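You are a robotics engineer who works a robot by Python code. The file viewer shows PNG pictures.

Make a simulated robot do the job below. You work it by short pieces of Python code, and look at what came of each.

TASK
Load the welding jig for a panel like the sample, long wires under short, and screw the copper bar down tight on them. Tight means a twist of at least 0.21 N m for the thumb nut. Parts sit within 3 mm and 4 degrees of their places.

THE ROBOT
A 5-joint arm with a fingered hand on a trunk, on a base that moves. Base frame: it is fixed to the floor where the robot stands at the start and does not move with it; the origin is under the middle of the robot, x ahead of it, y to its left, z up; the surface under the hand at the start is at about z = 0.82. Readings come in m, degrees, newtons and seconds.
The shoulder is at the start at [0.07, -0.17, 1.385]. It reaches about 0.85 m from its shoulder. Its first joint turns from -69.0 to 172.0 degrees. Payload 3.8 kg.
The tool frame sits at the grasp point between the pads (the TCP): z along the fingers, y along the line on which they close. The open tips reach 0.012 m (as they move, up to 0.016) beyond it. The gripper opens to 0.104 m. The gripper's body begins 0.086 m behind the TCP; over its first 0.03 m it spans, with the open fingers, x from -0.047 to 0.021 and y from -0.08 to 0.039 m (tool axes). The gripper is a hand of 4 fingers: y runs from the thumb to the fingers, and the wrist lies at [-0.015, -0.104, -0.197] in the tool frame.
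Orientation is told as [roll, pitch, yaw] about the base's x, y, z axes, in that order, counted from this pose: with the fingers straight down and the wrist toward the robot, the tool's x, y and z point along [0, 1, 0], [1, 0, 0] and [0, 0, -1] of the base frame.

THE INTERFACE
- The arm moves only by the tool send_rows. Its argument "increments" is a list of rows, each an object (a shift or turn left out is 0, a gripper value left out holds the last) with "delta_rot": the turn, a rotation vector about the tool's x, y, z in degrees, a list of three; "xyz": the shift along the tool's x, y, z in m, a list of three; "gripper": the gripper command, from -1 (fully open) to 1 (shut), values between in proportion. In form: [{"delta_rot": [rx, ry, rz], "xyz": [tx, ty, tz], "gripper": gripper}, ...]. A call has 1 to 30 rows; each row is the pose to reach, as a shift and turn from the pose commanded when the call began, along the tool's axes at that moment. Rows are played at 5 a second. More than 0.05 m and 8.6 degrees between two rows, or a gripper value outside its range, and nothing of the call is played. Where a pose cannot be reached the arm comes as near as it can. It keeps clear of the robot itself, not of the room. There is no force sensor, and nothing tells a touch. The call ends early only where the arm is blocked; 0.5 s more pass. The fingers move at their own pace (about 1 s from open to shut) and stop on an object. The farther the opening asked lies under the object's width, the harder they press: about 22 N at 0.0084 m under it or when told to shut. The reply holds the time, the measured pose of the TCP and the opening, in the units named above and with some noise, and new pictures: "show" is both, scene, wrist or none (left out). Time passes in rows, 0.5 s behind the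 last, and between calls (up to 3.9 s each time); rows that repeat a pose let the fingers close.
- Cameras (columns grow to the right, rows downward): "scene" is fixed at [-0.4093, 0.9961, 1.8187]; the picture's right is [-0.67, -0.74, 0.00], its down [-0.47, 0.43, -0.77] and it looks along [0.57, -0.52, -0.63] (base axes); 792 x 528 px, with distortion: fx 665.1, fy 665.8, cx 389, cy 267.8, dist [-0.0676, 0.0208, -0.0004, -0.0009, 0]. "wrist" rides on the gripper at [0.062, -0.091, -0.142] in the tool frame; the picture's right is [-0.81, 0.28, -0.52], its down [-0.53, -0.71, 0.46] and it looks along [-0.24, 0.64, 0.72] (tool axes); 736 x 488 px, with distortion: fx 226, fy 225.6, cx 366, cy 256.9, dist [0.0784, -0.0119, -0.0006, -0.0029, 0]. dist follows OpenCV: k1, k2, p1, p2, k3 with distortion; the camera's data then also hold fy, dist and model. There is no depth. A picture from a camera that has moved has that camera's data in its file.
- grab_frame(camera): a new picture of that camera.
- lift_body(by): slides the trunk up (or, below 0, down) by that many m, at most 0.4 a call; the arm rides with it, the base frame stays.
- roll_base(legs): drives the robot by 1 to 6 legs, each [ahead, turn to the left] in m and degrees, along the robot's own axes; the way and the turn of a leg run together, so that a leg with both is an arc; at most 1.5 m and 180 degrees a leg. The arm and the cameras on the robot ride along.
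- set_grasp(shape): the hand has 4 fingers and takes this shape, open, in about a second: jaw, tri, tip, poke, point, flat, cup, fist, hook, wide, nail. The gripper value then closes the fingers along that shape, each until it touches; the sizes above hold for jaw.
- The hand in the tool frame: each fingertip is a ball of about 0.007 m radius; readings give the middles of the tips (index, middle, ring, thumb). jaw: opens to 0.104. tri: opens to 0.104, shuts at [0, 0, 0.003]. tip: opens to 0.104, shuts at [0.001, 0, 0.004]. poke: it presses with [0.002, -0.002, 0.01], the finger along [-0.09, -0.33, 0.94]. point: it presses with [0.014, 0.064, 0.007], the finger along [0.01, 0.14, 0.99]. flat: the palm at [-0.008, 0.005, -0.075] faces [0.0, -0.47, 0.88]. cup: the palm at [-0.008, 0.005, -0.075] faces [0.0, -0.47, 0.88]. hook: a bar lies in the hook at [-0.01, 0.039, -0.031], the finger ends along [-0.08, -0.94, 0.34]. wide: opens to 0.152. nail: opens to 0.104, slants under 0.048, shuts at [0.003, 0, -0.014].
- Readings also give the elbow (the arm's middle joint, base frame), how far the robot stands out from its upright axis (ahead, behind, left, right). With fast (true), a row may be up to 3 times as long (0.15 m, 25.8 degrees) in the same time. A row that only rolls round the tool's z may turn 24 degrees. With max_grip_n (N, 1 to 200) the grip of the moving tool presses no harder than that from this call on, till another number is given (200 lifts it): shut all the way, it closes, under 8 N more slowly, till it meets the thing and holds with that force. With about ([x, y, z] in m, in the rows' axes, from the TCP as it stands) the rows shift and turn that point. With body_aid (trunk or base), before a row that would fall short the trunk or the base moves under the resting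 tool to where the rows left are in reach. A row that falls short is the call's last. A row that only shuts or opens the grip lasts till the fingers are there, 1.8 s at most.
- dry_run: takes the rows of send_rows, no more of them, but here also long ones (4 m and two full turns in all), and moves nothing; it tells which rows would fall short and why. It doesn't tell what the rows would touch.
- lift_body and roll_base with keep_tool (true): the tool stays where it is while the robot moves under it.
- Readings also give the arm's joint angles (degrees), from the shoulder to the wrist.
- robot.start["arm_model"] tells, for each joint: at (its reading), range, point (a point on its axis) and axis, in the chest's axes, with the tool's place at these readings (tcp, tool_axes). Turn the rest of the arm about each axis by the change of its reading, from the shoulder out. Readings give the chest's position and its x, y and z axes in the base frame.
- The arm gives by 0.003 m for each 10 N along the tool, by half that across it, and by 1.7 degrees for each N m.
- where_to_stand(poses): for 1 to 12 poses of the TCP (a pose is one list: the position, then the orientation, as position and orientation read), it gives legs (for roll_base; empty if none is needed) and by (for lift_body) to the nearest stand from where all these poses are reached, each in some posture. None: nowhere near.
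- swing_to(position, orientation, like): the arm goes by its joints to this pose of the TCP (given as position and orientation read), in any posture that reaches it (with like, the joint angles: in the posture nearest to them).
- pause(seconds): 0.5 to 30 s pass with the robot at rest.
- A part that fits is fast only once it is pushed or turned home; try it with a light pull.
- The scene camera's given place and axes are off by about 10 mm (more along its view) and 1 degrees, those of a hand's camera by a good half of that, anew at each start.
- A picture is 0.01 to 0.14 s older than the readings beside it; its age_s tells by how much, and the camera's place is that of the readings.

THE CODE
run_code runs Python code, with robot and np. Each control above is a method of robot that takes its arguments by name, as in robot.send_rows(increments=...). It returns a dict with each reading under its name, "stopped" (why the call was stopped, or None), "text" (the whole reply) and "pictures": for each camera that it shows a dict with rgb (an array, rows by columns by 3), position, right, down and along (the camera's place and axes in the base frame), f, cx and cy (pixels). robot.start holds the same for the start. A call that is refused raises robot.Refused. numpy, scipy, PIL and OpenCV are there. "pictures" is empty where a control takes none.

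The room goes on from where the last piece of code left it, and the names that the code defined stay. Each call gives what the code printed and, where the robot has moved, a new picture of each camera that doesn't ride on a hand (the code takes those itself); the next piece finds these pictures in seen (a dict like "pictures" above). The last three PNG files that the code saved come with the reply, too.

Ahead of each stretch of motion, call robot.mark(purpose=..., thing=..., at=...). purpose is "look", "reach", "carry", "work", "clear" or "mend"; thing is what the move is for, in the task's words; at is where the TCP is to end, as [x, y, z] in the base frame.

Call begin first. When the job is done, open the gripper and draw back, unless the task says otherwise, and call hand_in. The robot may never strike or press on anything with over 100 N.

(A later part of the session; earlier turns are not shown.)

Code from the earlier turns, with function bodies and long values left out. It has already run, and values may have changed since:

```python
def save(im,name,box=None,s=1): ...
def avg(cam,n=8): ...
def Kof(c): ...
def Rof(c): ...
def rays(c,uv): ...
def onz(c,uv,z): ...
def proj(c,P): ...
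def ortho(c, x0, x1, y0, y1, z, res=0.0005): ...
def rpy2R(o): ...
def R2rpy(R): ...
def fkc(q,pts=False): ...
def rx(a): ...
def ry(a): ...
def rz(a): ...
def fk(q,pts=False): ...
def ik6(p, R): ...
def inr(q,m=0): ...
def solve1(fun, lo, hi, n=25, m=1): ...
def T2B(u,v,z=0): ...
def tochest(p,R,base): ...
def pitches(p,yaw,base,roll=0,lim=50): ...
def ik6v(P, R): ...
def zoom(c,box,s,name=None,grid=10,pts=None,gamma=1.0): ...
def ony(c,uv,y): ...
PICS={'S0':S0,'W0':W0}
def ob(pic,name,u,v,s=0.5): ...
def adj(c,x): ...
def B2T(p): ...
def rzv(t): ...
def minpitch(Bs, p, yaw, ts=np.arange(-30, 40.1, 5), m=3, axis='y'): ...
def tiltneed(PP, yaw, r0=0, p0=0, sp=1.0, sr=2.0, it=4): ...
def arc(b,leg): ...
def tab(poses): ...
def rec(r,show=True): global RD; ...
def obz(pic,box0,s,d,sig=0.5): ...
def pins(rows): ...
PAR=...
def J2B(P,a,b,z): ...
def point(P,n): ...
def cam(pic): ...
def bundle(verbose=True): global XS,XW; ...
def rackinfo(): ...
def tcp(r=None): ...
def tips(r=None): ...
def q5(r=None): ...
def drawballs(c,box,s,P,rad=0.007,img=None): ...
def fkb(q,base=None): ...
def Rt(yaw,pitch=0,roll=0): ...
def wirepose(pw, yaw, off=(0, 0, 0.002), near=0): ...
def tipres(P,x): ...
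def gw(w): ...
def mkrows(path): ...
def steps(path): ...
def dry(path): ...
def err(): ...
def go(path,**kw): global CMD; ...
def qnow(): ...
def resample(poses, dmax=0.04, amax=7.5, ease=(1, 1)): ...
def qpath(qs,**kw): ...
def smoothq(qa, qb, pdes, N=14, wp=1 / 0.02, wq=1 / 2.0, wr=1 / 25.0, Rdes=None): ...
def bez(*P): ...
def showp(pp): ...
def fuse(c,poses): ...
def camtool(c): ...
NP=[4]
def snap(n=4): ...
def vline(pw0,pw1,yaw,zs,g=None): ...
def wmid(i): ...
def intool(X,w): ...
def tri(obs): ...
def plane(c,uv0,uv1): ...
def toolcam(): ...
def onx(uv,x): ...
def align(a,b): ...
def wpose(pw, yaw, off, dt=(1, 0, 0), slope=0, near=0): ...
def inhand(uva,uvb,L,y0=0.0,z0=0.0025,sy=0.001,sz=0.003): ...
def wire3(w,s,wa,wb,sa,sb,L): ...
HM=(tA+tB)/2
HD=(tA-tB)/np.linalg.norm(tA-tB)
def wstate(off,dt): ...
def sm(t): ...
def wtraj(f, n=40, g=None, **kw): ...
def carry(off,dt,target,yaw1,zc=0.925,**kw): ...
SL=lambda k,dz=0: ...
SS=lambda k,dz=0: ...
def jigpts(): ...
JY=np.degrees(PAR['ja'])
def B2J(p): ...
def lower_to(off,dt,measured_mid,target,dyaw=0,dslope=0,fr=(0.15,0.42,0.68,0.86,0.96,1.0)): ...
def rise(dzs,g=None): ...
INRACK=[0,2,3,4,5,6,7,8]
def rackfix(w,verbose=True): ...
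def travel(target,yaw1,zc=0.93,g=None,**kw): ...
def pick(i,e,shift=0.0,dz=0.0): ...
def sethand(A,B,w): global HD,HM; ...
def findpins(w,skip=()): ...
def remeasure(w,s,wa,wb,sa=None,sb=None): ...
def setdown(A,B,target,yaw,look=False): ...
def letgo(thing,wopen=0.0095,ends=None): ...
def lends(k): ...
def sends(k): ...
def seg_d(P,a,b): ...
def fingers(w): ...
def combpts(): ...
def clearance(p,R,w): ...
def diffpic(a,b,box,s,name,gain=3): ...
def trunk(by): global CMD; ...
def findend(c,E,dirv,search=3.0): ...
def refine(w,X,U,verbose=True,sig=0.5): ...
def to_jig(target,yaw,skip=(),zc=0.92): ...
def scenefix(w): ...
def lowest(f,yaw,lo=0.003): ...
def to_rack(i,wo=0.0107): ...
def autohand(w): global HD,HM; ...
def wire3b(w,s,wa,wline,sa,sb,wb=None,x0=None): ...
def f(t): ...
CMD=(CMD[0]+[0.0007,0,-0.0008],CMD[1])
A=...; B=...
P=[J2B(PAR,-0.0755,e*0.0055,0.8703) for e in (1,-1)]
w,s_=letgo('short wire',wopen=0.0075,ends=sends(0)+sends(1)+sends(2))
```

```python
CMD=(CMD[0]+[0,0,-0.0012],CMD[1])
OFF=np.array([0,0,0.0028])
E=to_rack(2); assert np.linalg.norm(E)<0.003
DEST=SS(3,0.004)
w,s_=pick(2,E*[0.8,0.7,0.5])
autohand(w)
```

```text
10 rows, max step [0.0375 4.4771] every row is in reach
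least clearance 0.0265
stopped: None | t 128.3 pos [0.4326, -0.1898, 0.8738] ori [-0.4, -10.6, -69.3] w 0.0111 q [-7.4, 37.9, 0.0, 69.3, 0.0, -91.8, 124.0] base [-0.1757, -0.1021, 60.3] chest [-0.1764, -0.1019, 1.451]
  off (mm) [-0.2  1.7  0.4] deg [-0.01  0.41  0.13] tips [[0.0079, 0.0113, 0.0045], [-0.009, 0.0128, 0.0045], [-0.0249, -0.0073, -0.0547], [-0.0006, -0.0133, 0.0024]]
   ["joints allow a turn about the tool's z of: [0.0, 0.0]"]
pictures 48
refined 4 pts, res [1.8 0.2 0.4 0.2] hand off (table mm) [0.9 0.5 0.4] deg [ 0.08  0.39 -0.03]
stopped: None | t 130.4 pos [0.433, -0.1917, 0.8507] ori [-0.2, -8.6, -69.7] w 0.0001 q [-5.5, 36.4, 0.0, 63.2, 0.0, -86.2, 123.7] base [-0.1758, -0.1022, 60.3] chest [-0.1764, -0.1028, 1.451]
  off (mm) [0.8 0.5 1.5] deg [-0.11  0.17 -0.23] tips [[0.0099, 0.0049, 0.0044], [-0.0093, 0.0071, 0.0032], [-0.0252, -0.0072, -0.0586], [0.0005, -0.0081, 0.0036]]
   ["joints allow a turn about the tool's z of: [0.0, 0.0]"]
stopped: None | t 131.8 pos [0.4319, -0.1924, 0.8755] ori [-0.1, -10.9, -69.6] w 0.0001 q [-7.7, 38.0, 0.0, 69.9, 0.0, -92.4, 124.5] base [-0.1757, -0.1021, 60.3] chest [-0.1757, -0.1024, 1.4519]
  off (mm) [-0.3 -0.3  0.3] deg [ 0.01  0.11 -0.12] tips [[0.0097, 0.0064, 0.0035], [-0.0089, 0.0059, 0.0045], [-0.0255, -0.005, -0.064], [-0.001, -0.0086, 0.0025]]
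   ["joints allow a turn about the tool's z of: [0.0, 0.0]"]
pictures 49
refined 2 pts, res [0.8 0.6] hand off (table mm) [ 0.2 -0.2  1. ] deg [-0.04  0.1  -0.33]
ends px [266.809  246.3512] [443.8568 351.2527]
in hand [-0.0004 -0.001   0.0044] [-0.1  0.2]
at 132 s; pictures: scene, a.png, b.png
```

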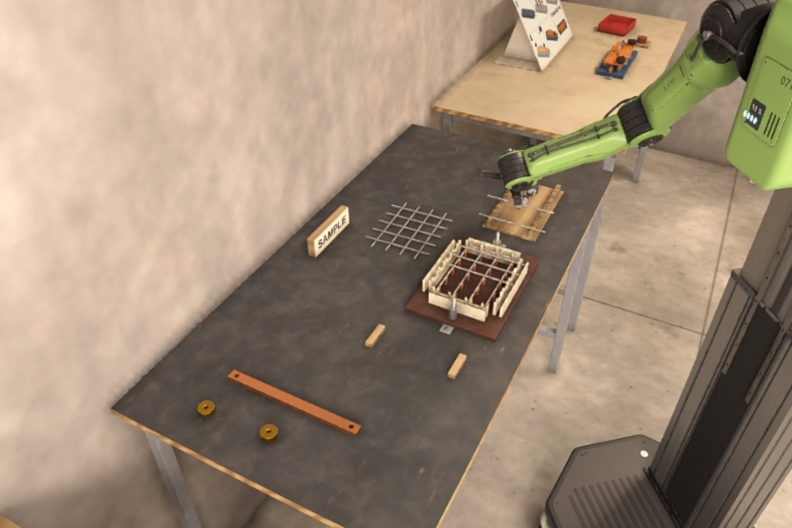

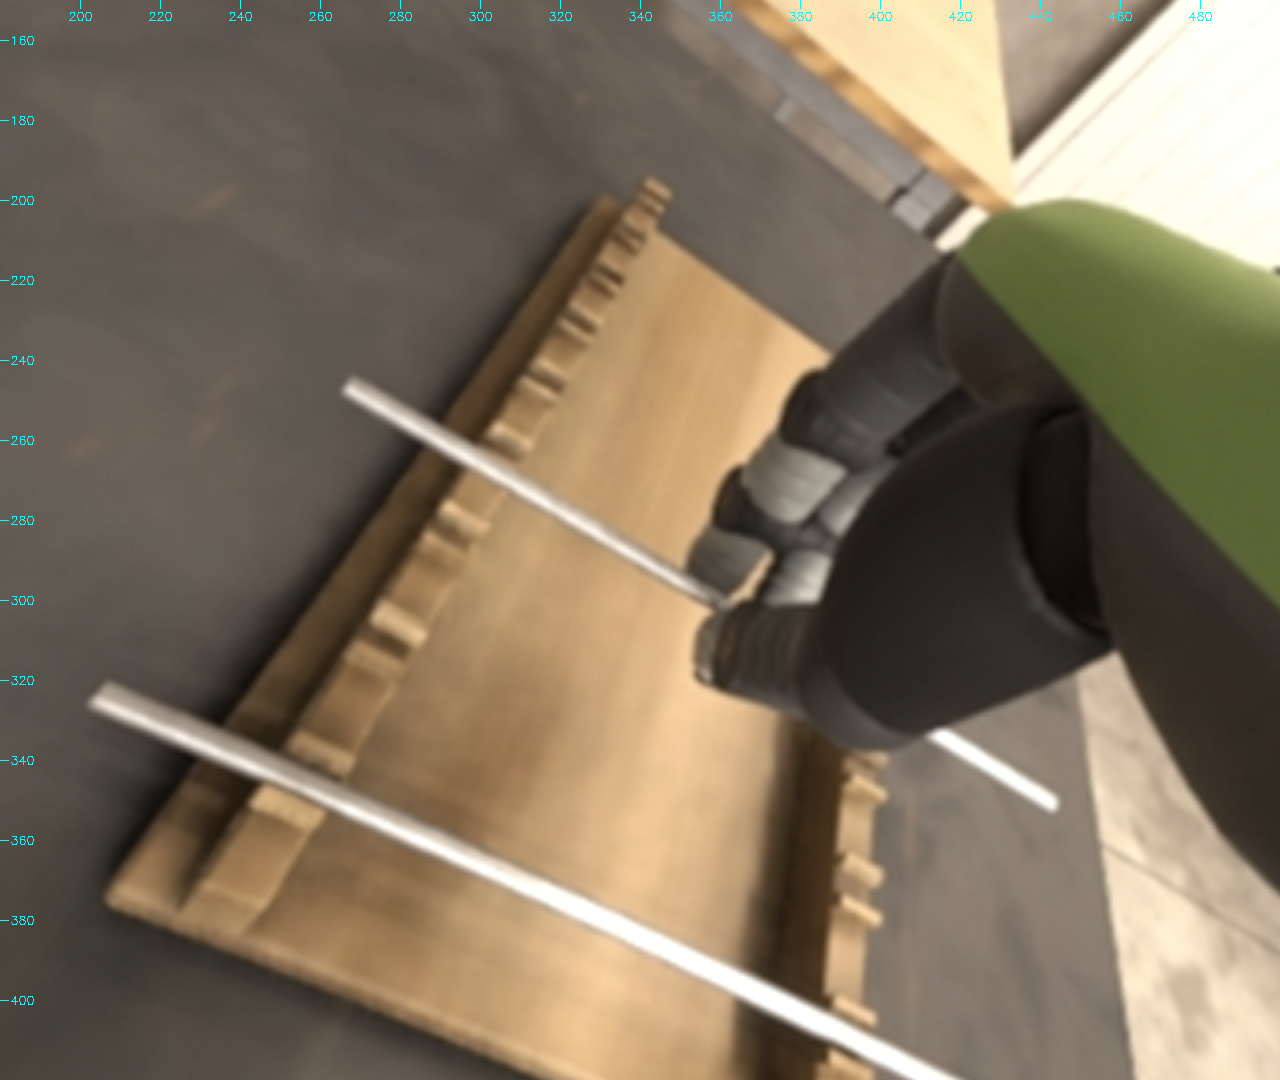

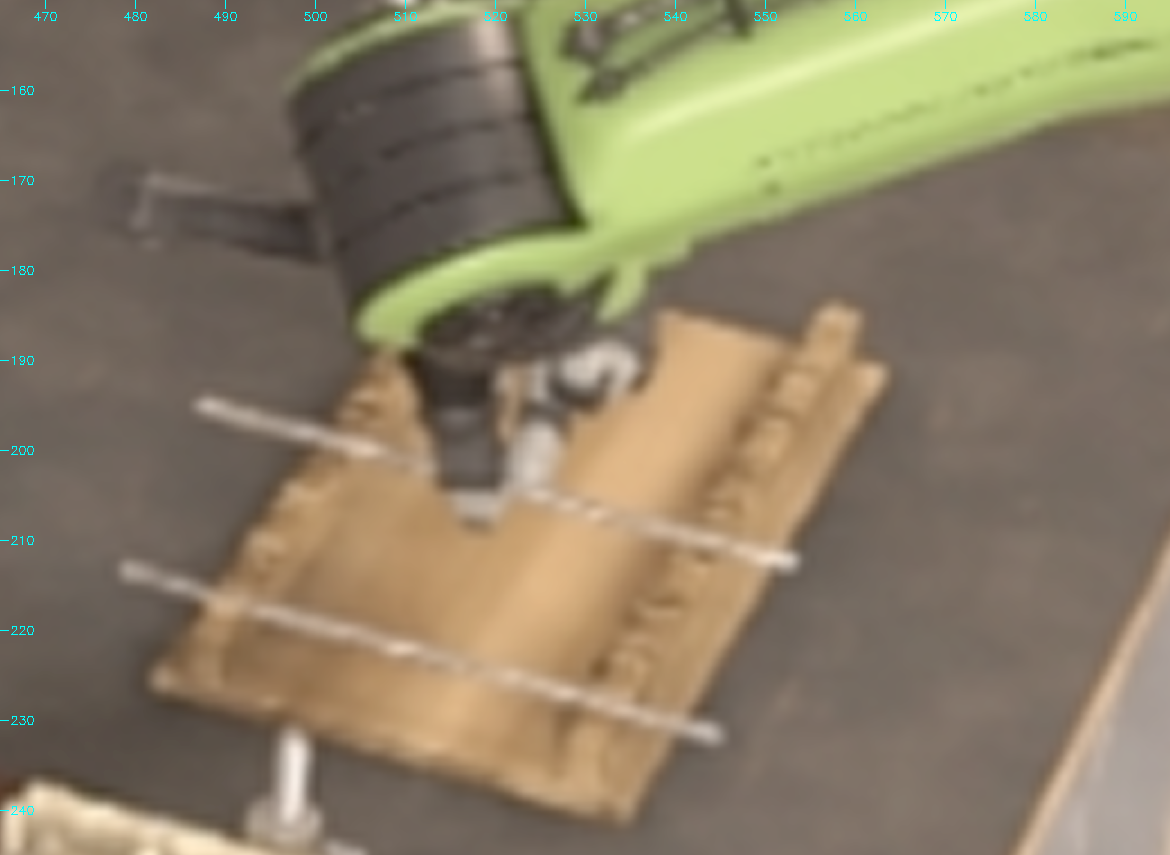

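```python
import inspect
for _ in range(2): A,B=remeasure(w,s_,np.array([266.8,246.35]),np.array([443.86,351.25]),np.array([486.5,194.7]),np.array([553.7,212.5]))
print(HM,HD)
robot.mark(purpose='carry',thing='short wire',at=np.array(SS(3,0.004)).tolist())
w,s_=to_jig(SS(3,0.03),JY-90,zc=0.92); scenefix(w)
```

```text
ends (jig) [ 0.0873 -0.289   0.8719] [-0.0881 -0.2902  0.8718] in hand [-0.0006 -0.0011  0.0043] [-0.5 -0.2]
ends (jig) [ 0.0872 -0.2886  0.8723] [-0.0882 -0.2903  0.8717] in hand [-0.0007 -0.0012  0.0041] [-0.6 -0.4]
[-0.0007 -0.0012  0.0041] [ 0.9999 -0.0103 -0.0072]
14 rows, max step [0.0286 3.0135] every row is in reach
least clearance 0.0276
stopped: None | t 135.2 pos [0.3204, 0.1145, 0.8902] ori [-1.0, 17.7, -70.3] w 0.0001 q [12.4, 15.6, 0.0, 77.3, 0.0, -102.2, 124.9] base [-0.1758, -0.1022, 60.3] chest [-0.1759, -0.1023, 1.4519]
  off (mm) [0.3 1.1 0.1] deg [-0.17  0.34  0.17] tips [[0.0087, 0.0061, 0.0051], [-0.0081, 0.0068, 0.0048], [-0.0255, -0.005, -0.064], [0.0004, -0.0088, 0.0026]]
   ["joints allow a turn about the tool's z of: [0.0, 0.0]"]
pictures 50
ends (jig) [0.0885 0.0388 0.8864] [-0.0865  0.0382  0.8875] px [266.9 246.6 443.7 350.8] [433.7 261.  508.1 284.1]
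refined 4 pts, res [0.4 0.5 0.5 1. ] hand off (table mm) [0.8 0.1 0.3] deg [-0.05  0.41  0.21]
at 135 s; pictures: scene, a.png, b.png
```

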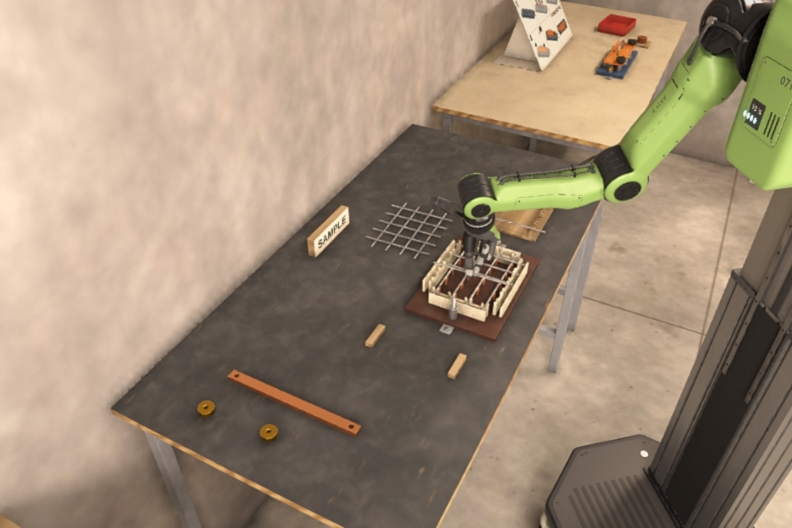

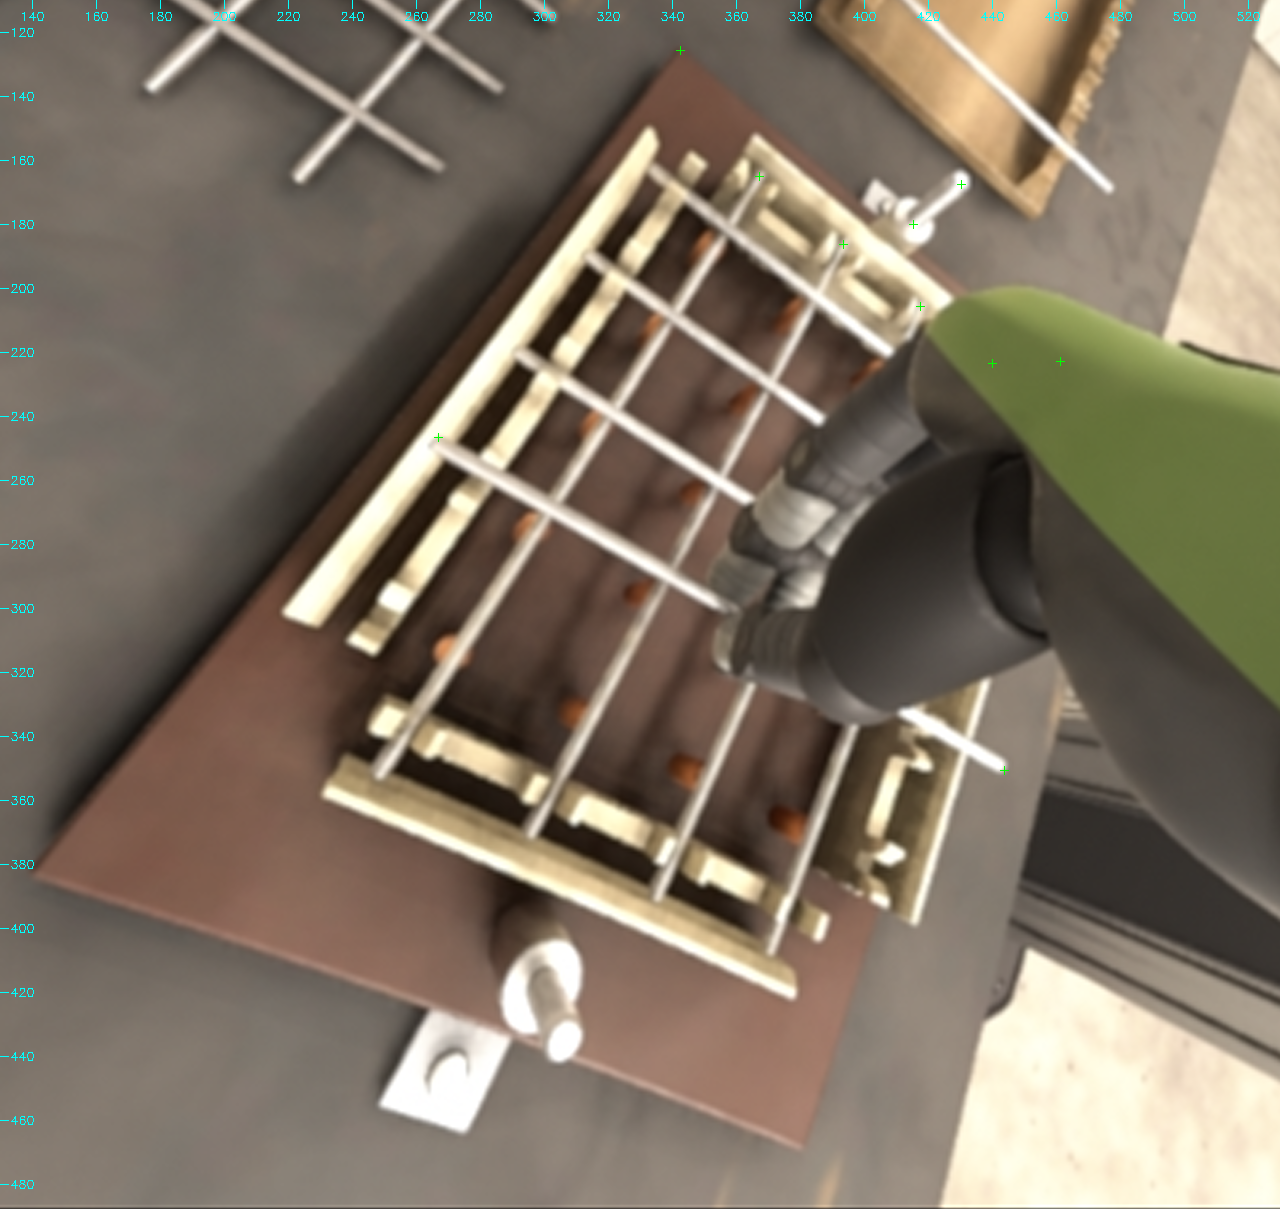

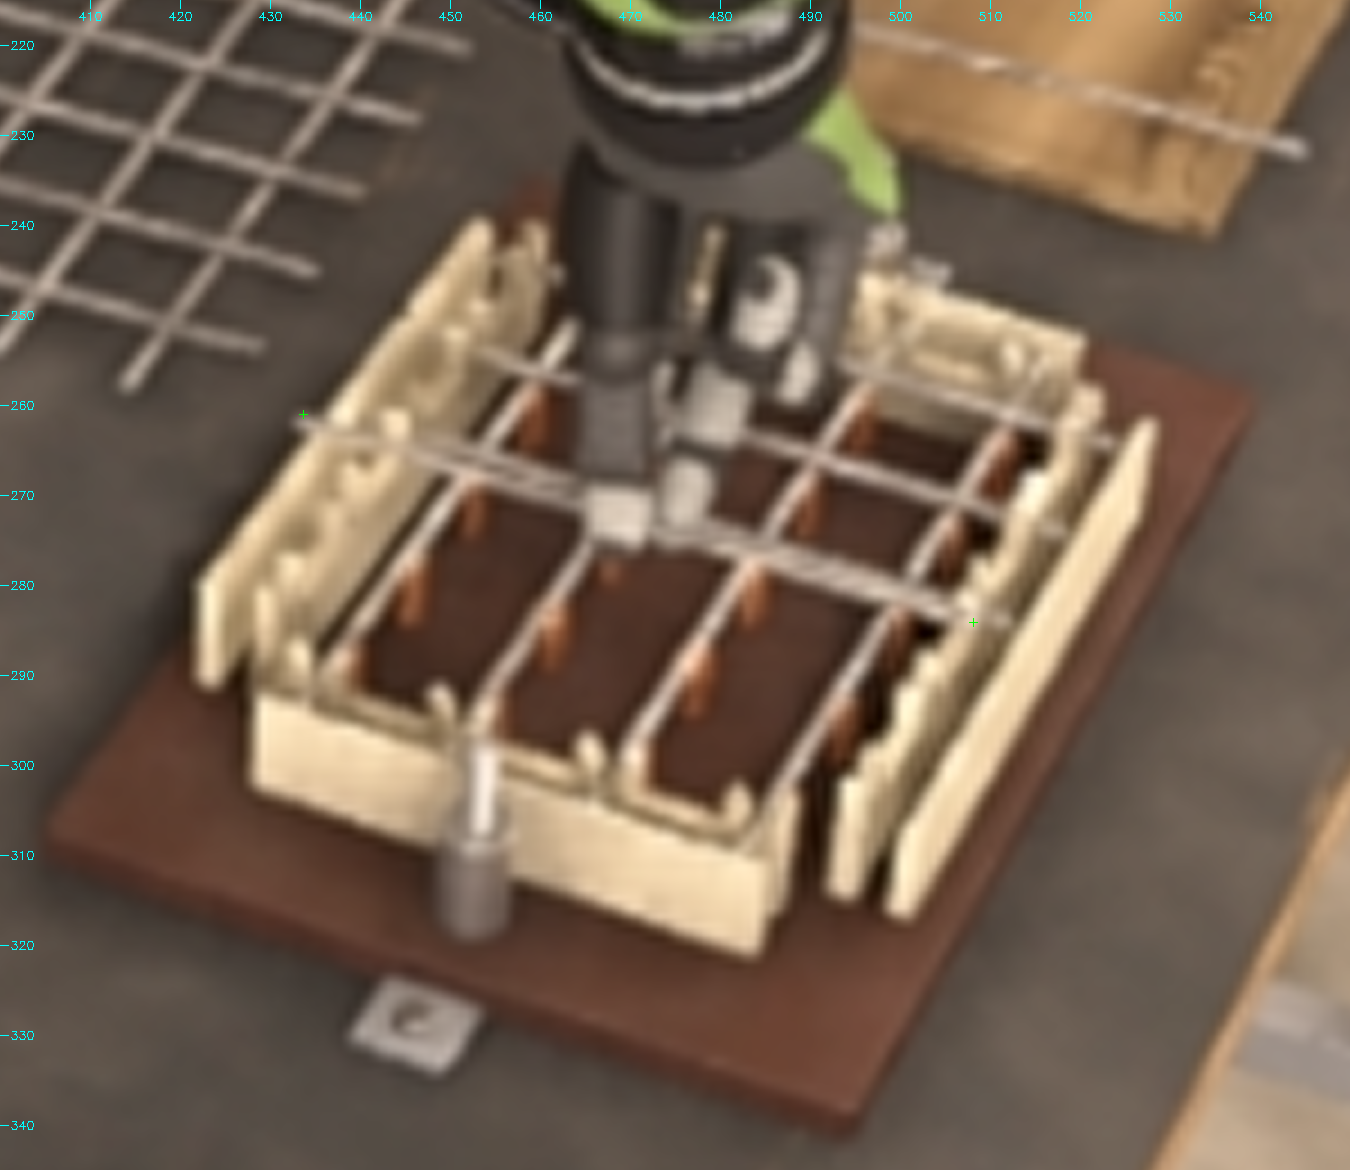

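```python
for _ in range(3): A,B=remeasure(w,s_,np.array([266.7,246.4]),np.array([443.8,351.2]),np.array([432.7,261.9]),None)
print(B2J(SS(3,0.004)))
print(lowest(SS(3,0.0),JY-90) if False else '')
```

```text
ends (jig) [0.089  0.0381 0.8835] [-0.0861  0.0383  0.8884] in hand [ 0.     -0.0008  0.005 ] [0.  0.6]
ends (jig) [0.0891 0.0379 0.8828] [-0.0858  0.0384  0.8888] in hand [ 0.0002 -0.0007  0.0051] [0.3 0.9]
ends (jig) [0.0892 0.0378 0.8826] [-0.0857  0.0384  0.8889] in hand [ 0.0003 -0.0007  0.0052] [0.3 1. ]
[-0.      0.0381  0.8606]

at 135 s; pictures: none, as the robot has not moved
```

```python
zoom(PICS[s_],(488,272,522,296),30,'a.png',2,proj(cam(s_),[A,B]+list(sends(2))),gamma=1.6)
zoom(PICS[s_],(424,250,458,274),30,'b.png',2,proj(cam(s_),[A,B]+list(sends(2))),gamma=1.0)
```

```text
at 135 s; pictures: a.png, b.png
```

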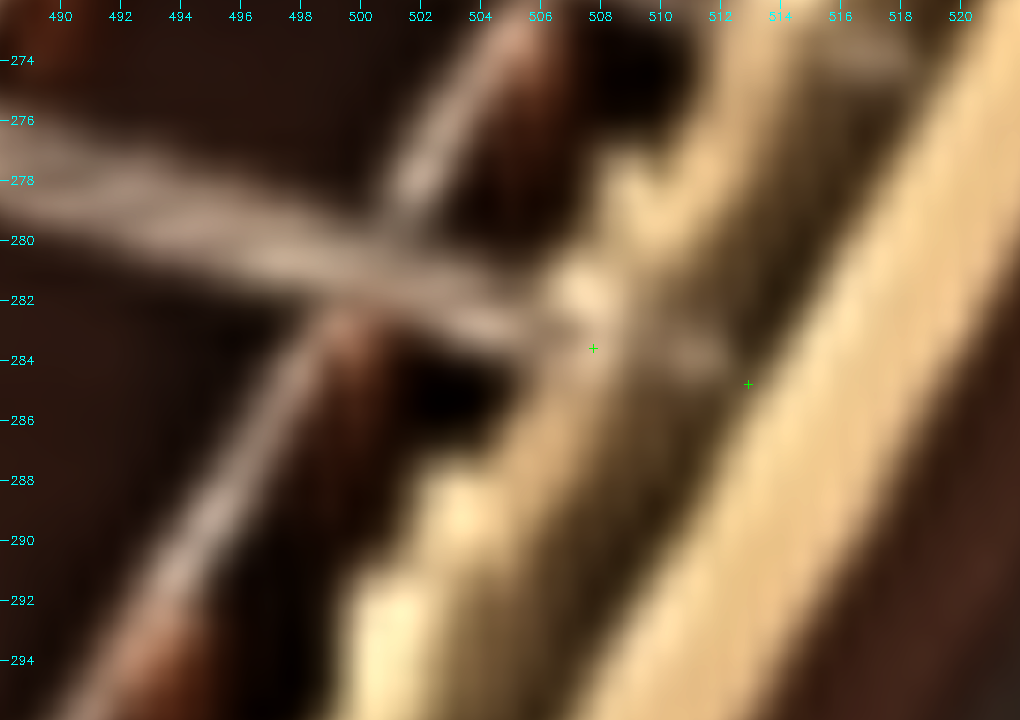

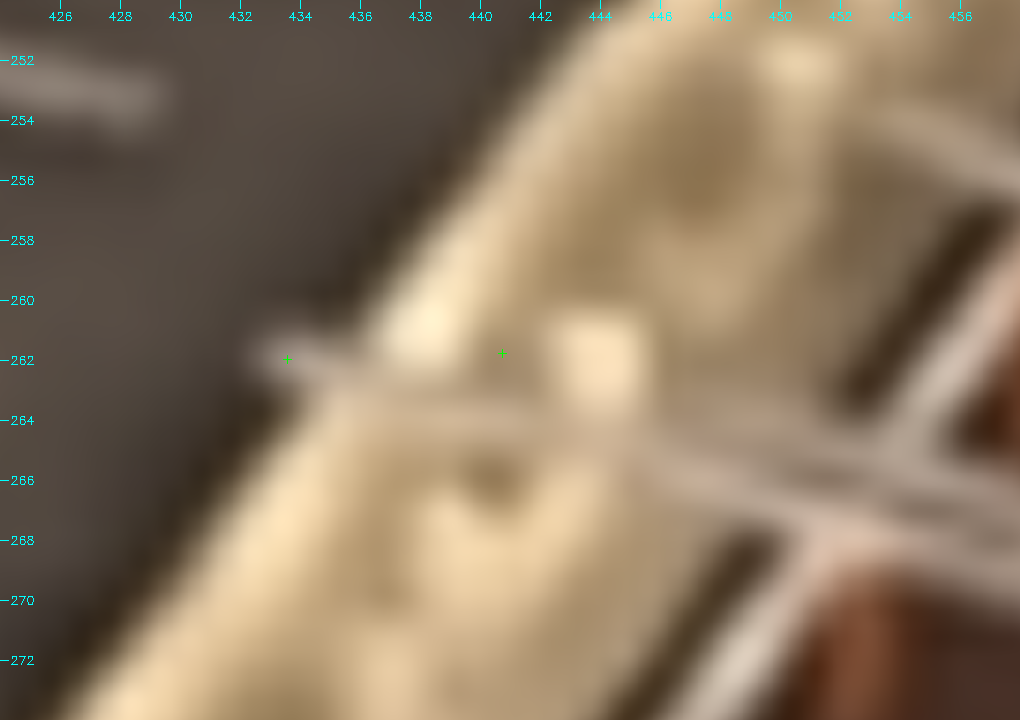

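```python
print(proj(cam(s_),[A,B]), proj(cam(w),[A,B]))
for _ in range(3): A,B=remeasure(w,s_,np.array([266.7,246.4]),np.array([443.8,351.2]),np.array([432.7,261.8]),np.array([507.3,283.8]))
print(proj(cam(s_),[A,B]), proj(cam(w),[A,B]))
```

```text
[[433.556  261.9733]
 [507.759  283.602 ]] [[266.0887 246.2323]
 [443.7662 351.0839]]
ends (jig) [0.0893 0.0377 0.8826] [-0.0855  0.0387  0.8888] in hand [ 0.0004 -0.0008  0.0052] [0.4 1. ]
ends (jig) [0.0893 0.0377 0.8826] [-0.0855  0.0387  0.8888] in hand [ 0.0004 -0.0008  0.0052] [0.4 1. ]
ends (jig) [0.0893 0.0377 0.8826] [-0.0855  0.0387  0.8888] in hand [ 0.0004 -0.0008  0.0052] [0.4 1. ]
[[433.527  261.9401]
 [507.6068 283.6725]] [[266.0069 246.0969]
 [443.4381 351.2837]]
at 135 s; pictures: none, as the robot has not moved
```

```python
setdown(A,B,SS(3,0.004),JY-90,look=True)
```

```text
dyaw 0.32 dslope 2.04
stopped: None | t 136.7 pos [0.3192, 0.1124, 0.8625] ori [1.4, 19.6, -69.7] w 0.0001 q [10.6, 15.0, 0.0, 74.5, 0.0, -95.0, 126.3] base [-0.1757, -0.1022, 60.3] chest [-0.1758, -0.1021, 1.4519]
  off (mm) [ 0.9 -0.1 -2.4] deg [-0.04  0.15 -0.29] tips [[0.0088, 0.0073, 0.0051], [-0.0081, 0.0068, 0.0048], [-0.0255, -0.005, -0.064], [0.0004, -0.0088, 0.0026]]
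   ["joints allow a turn about the tool's z of: [0.0, 0.0]"]
pictures 51
at 137 s; pictures: scene, a.png, b.png
```

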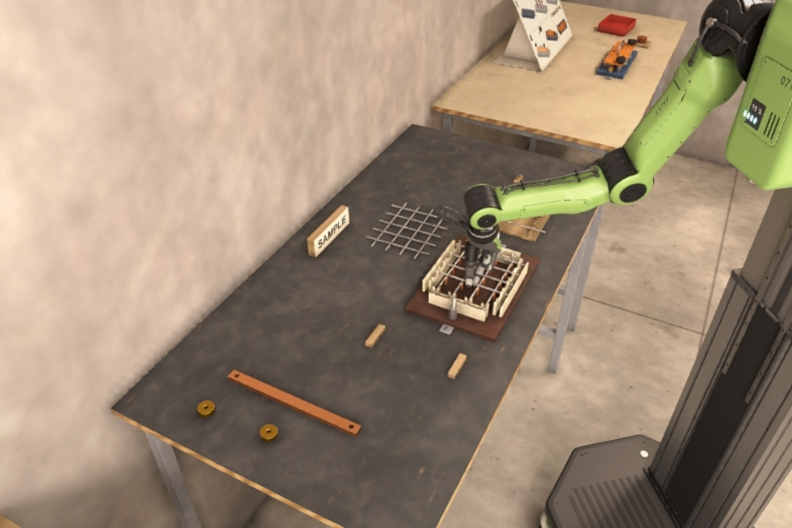

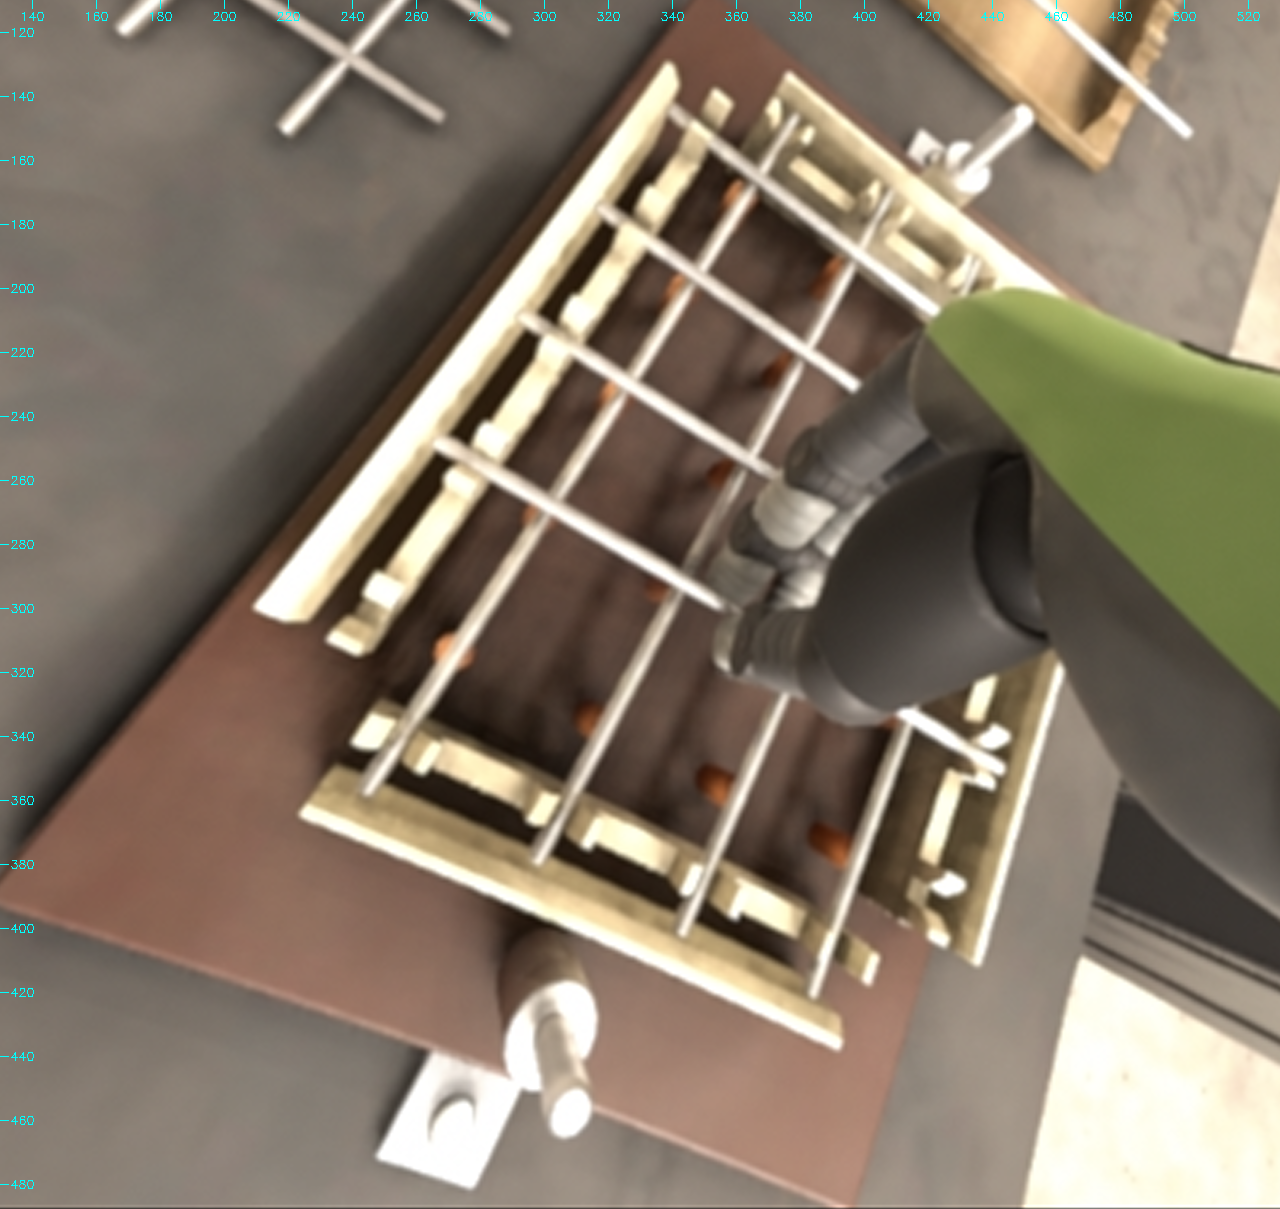

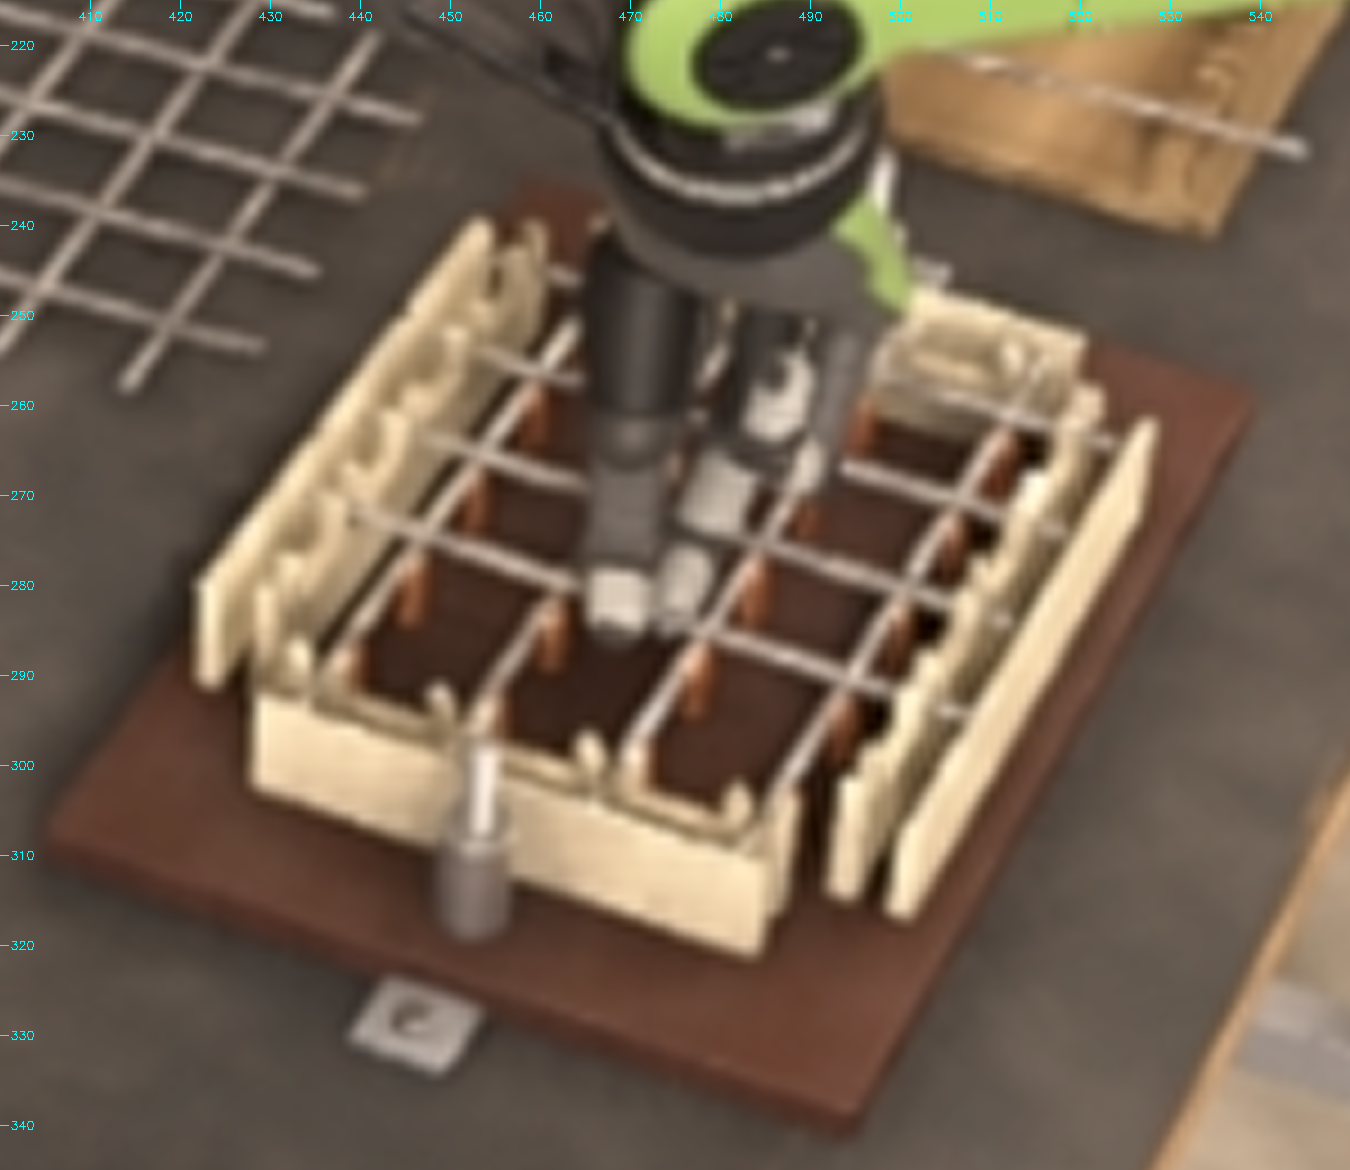

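```python
w,s_=letgo('short wire',wopen=0.0075,ends=sends(3))
```

```text
stopped: None | t 138.8 pos [0.3185, 0.1123, 0.8959] ori [1.3, 18.5, -69.6] w 0.0063 q [10.2, 15.9, 0.0, 81.3, 0.0, -102.0, 126.1] base [-0.1758, -0.1022, 60.3] chest [-0.1759, -0.1022, 1.4519]
  off (mm) [ 0.2 -0.2 -1. ] deg [-0.21  0.18 -0.13] tips [[0.0086, 0.0115, 0.0041], [-0.0073, 0.0104, 0.0034], [-0.0254, -0.0069, -0.056], [0.0003, -0.0115, 0.0032]]
   ["joints allow a turn about the tool's z of: [0.0, 0.0]"]
pictures 52
at 139 s; pictures: scene, a.png, b.png
```

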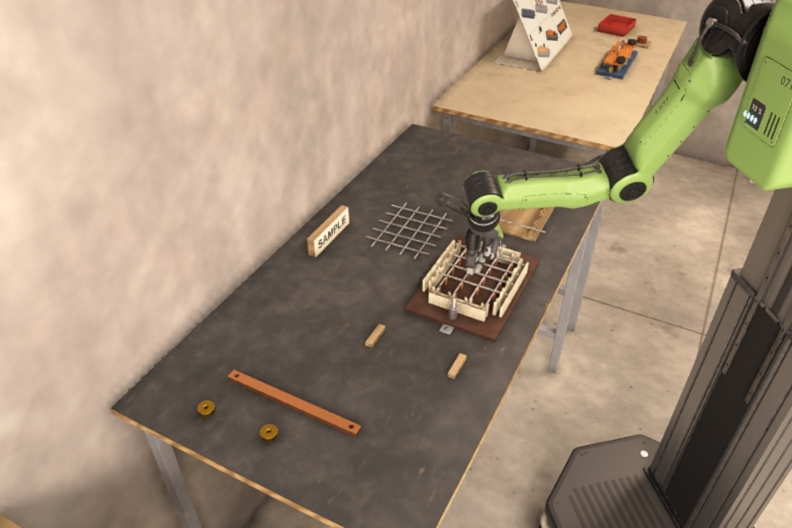

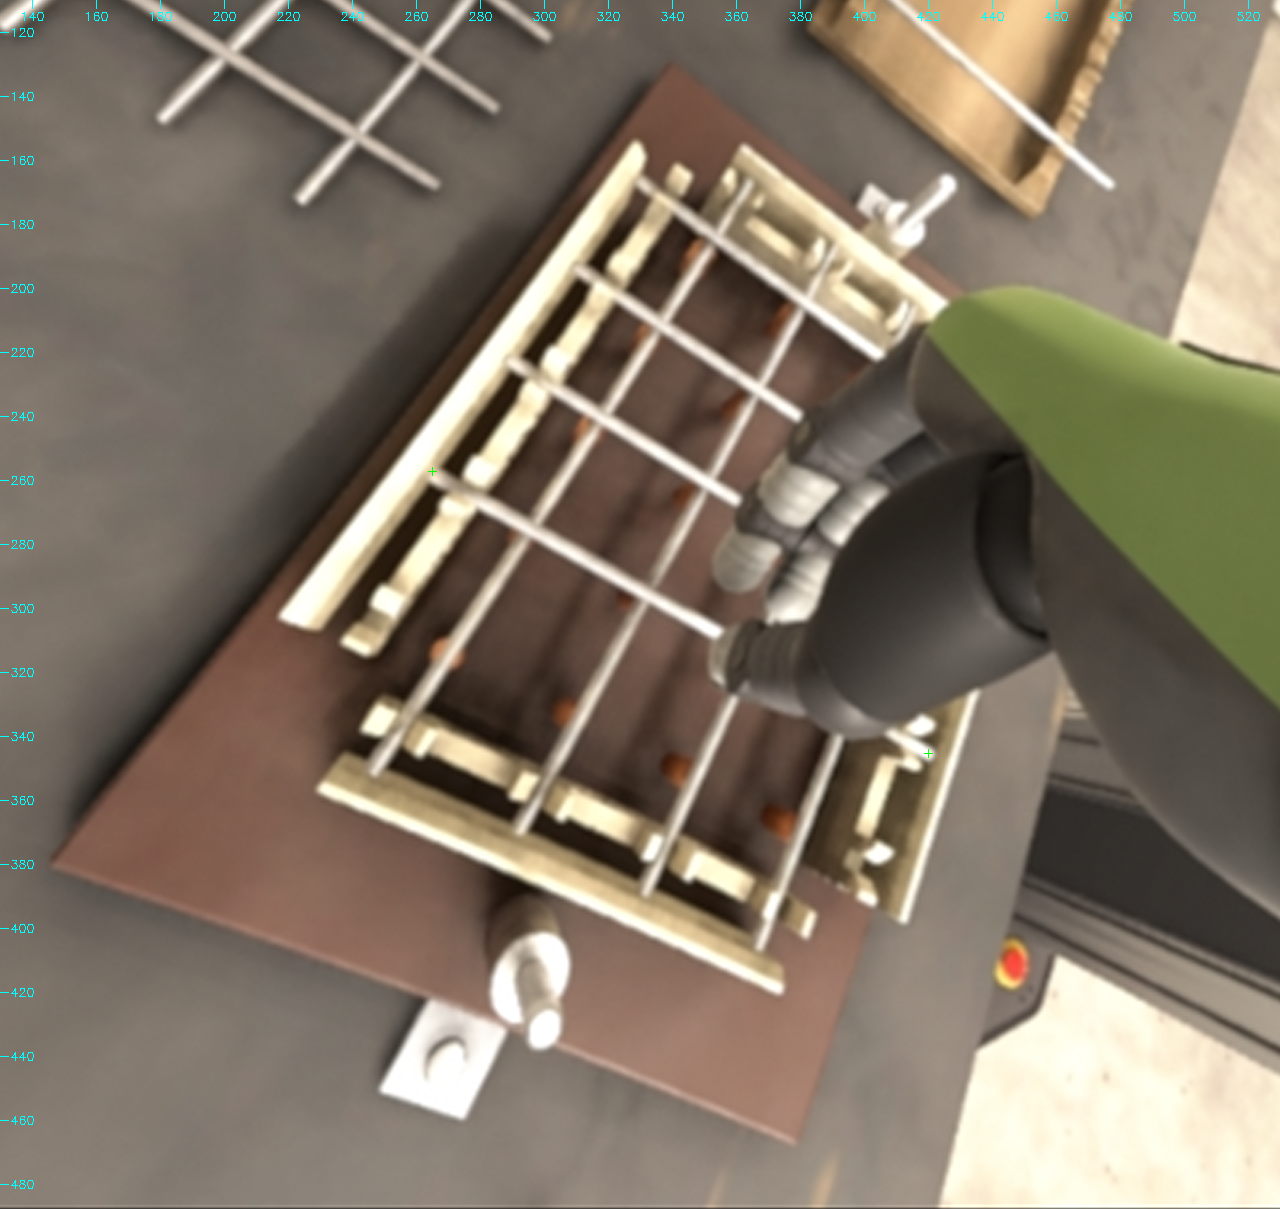

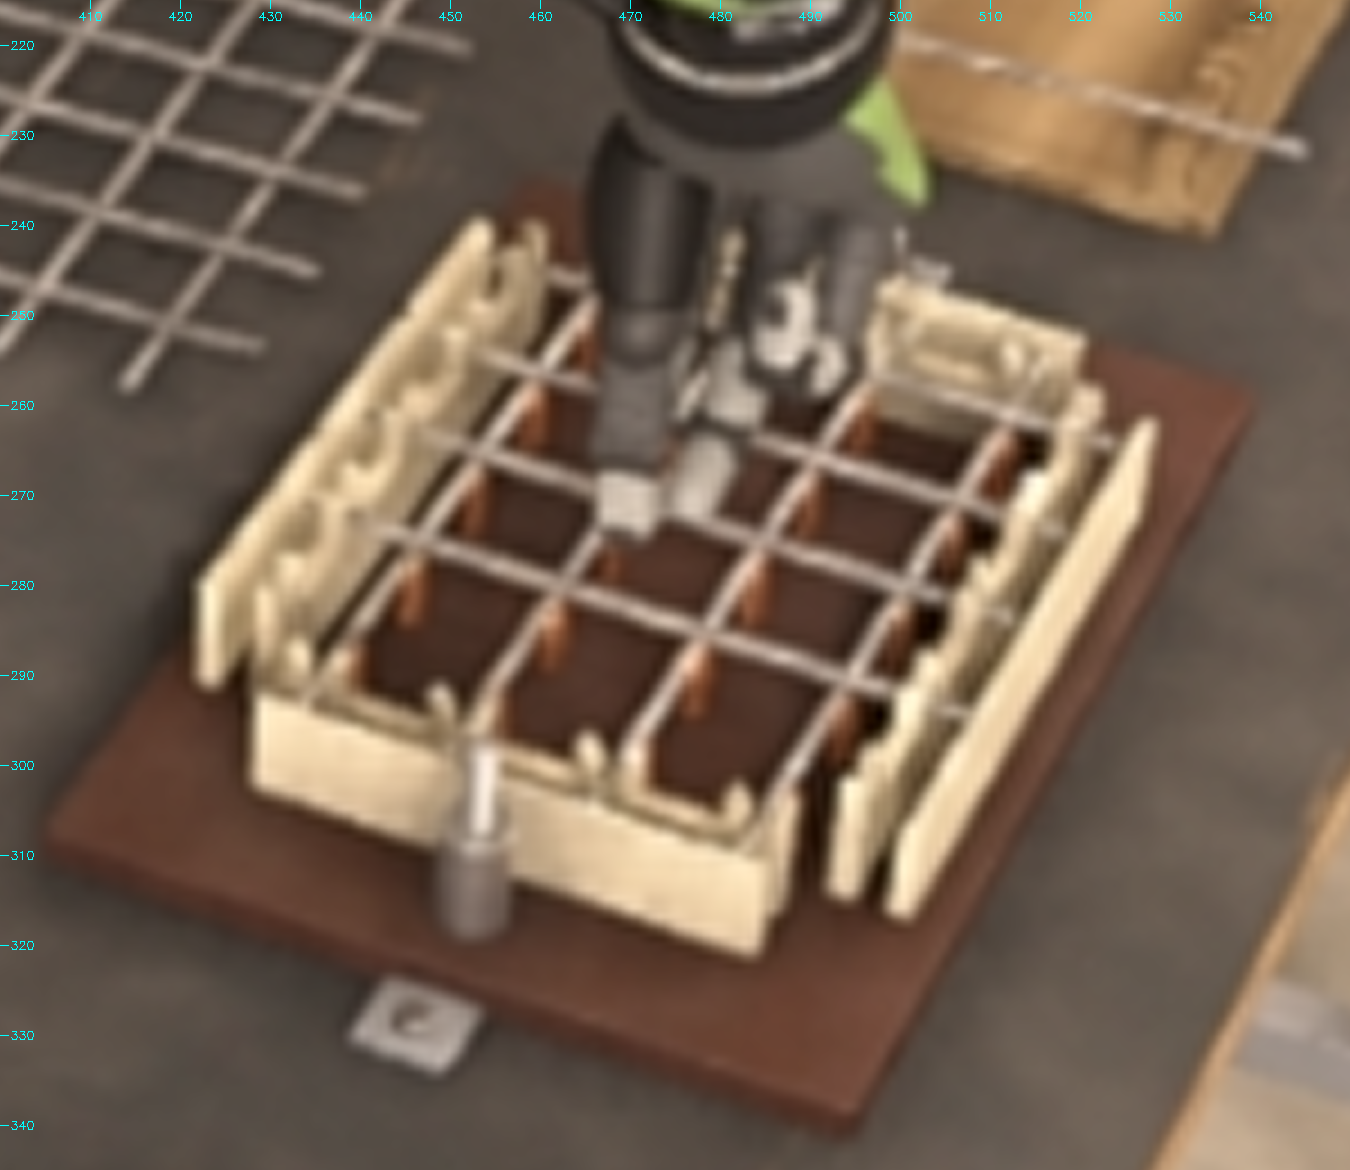

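```python
print(INRACK); E=to_rack(0); print(E)
w='W%d'%max(int(k[1:]) for k in PICS if k[0]=='W' and k[1:].isdigit()); print(w)
zoom(PICS[w],(180,150,500,420),4,'a.png',20)
```

```text
[0]
10 rows, max step [0.0358 3.9484] every row is in reach
least clearance 0.0212
stopped: None | t 141.3 pos [0.4154, -0.1404, 0.8745] ori [-0.2, -6.7, -69.8] w 0.0077 q [-5.0, 34.8, 0.0, 73.4, 0.0, -95.7, 124.3] base [-0.1757, -0.1021, 60.3] chest [-0.1759, -0.1023, 1.4519]
  off (mm) [1.2 1.5 1.1] deg [-0.21  0.13 -0.32] tips [[0.009, 0.012, 0.0045], [-0.0078, 0.0115, 0.0038], [-0.0252, -0.0073, -0.0556], [-0.0001, -0.0141, 0.003]]
   ["joints allow a turn about the tool's z of: [0.0, 0.0]"]
pictures 53
refined 2 pts, res [0.4 0.4] hand off (table mm) [0.3 0.3 1.5] deg [-0.18  0.2  -0.46]
[0.0002 0.0004 0.0015]
W53
at 141 s; pictures: scene, a.png
```

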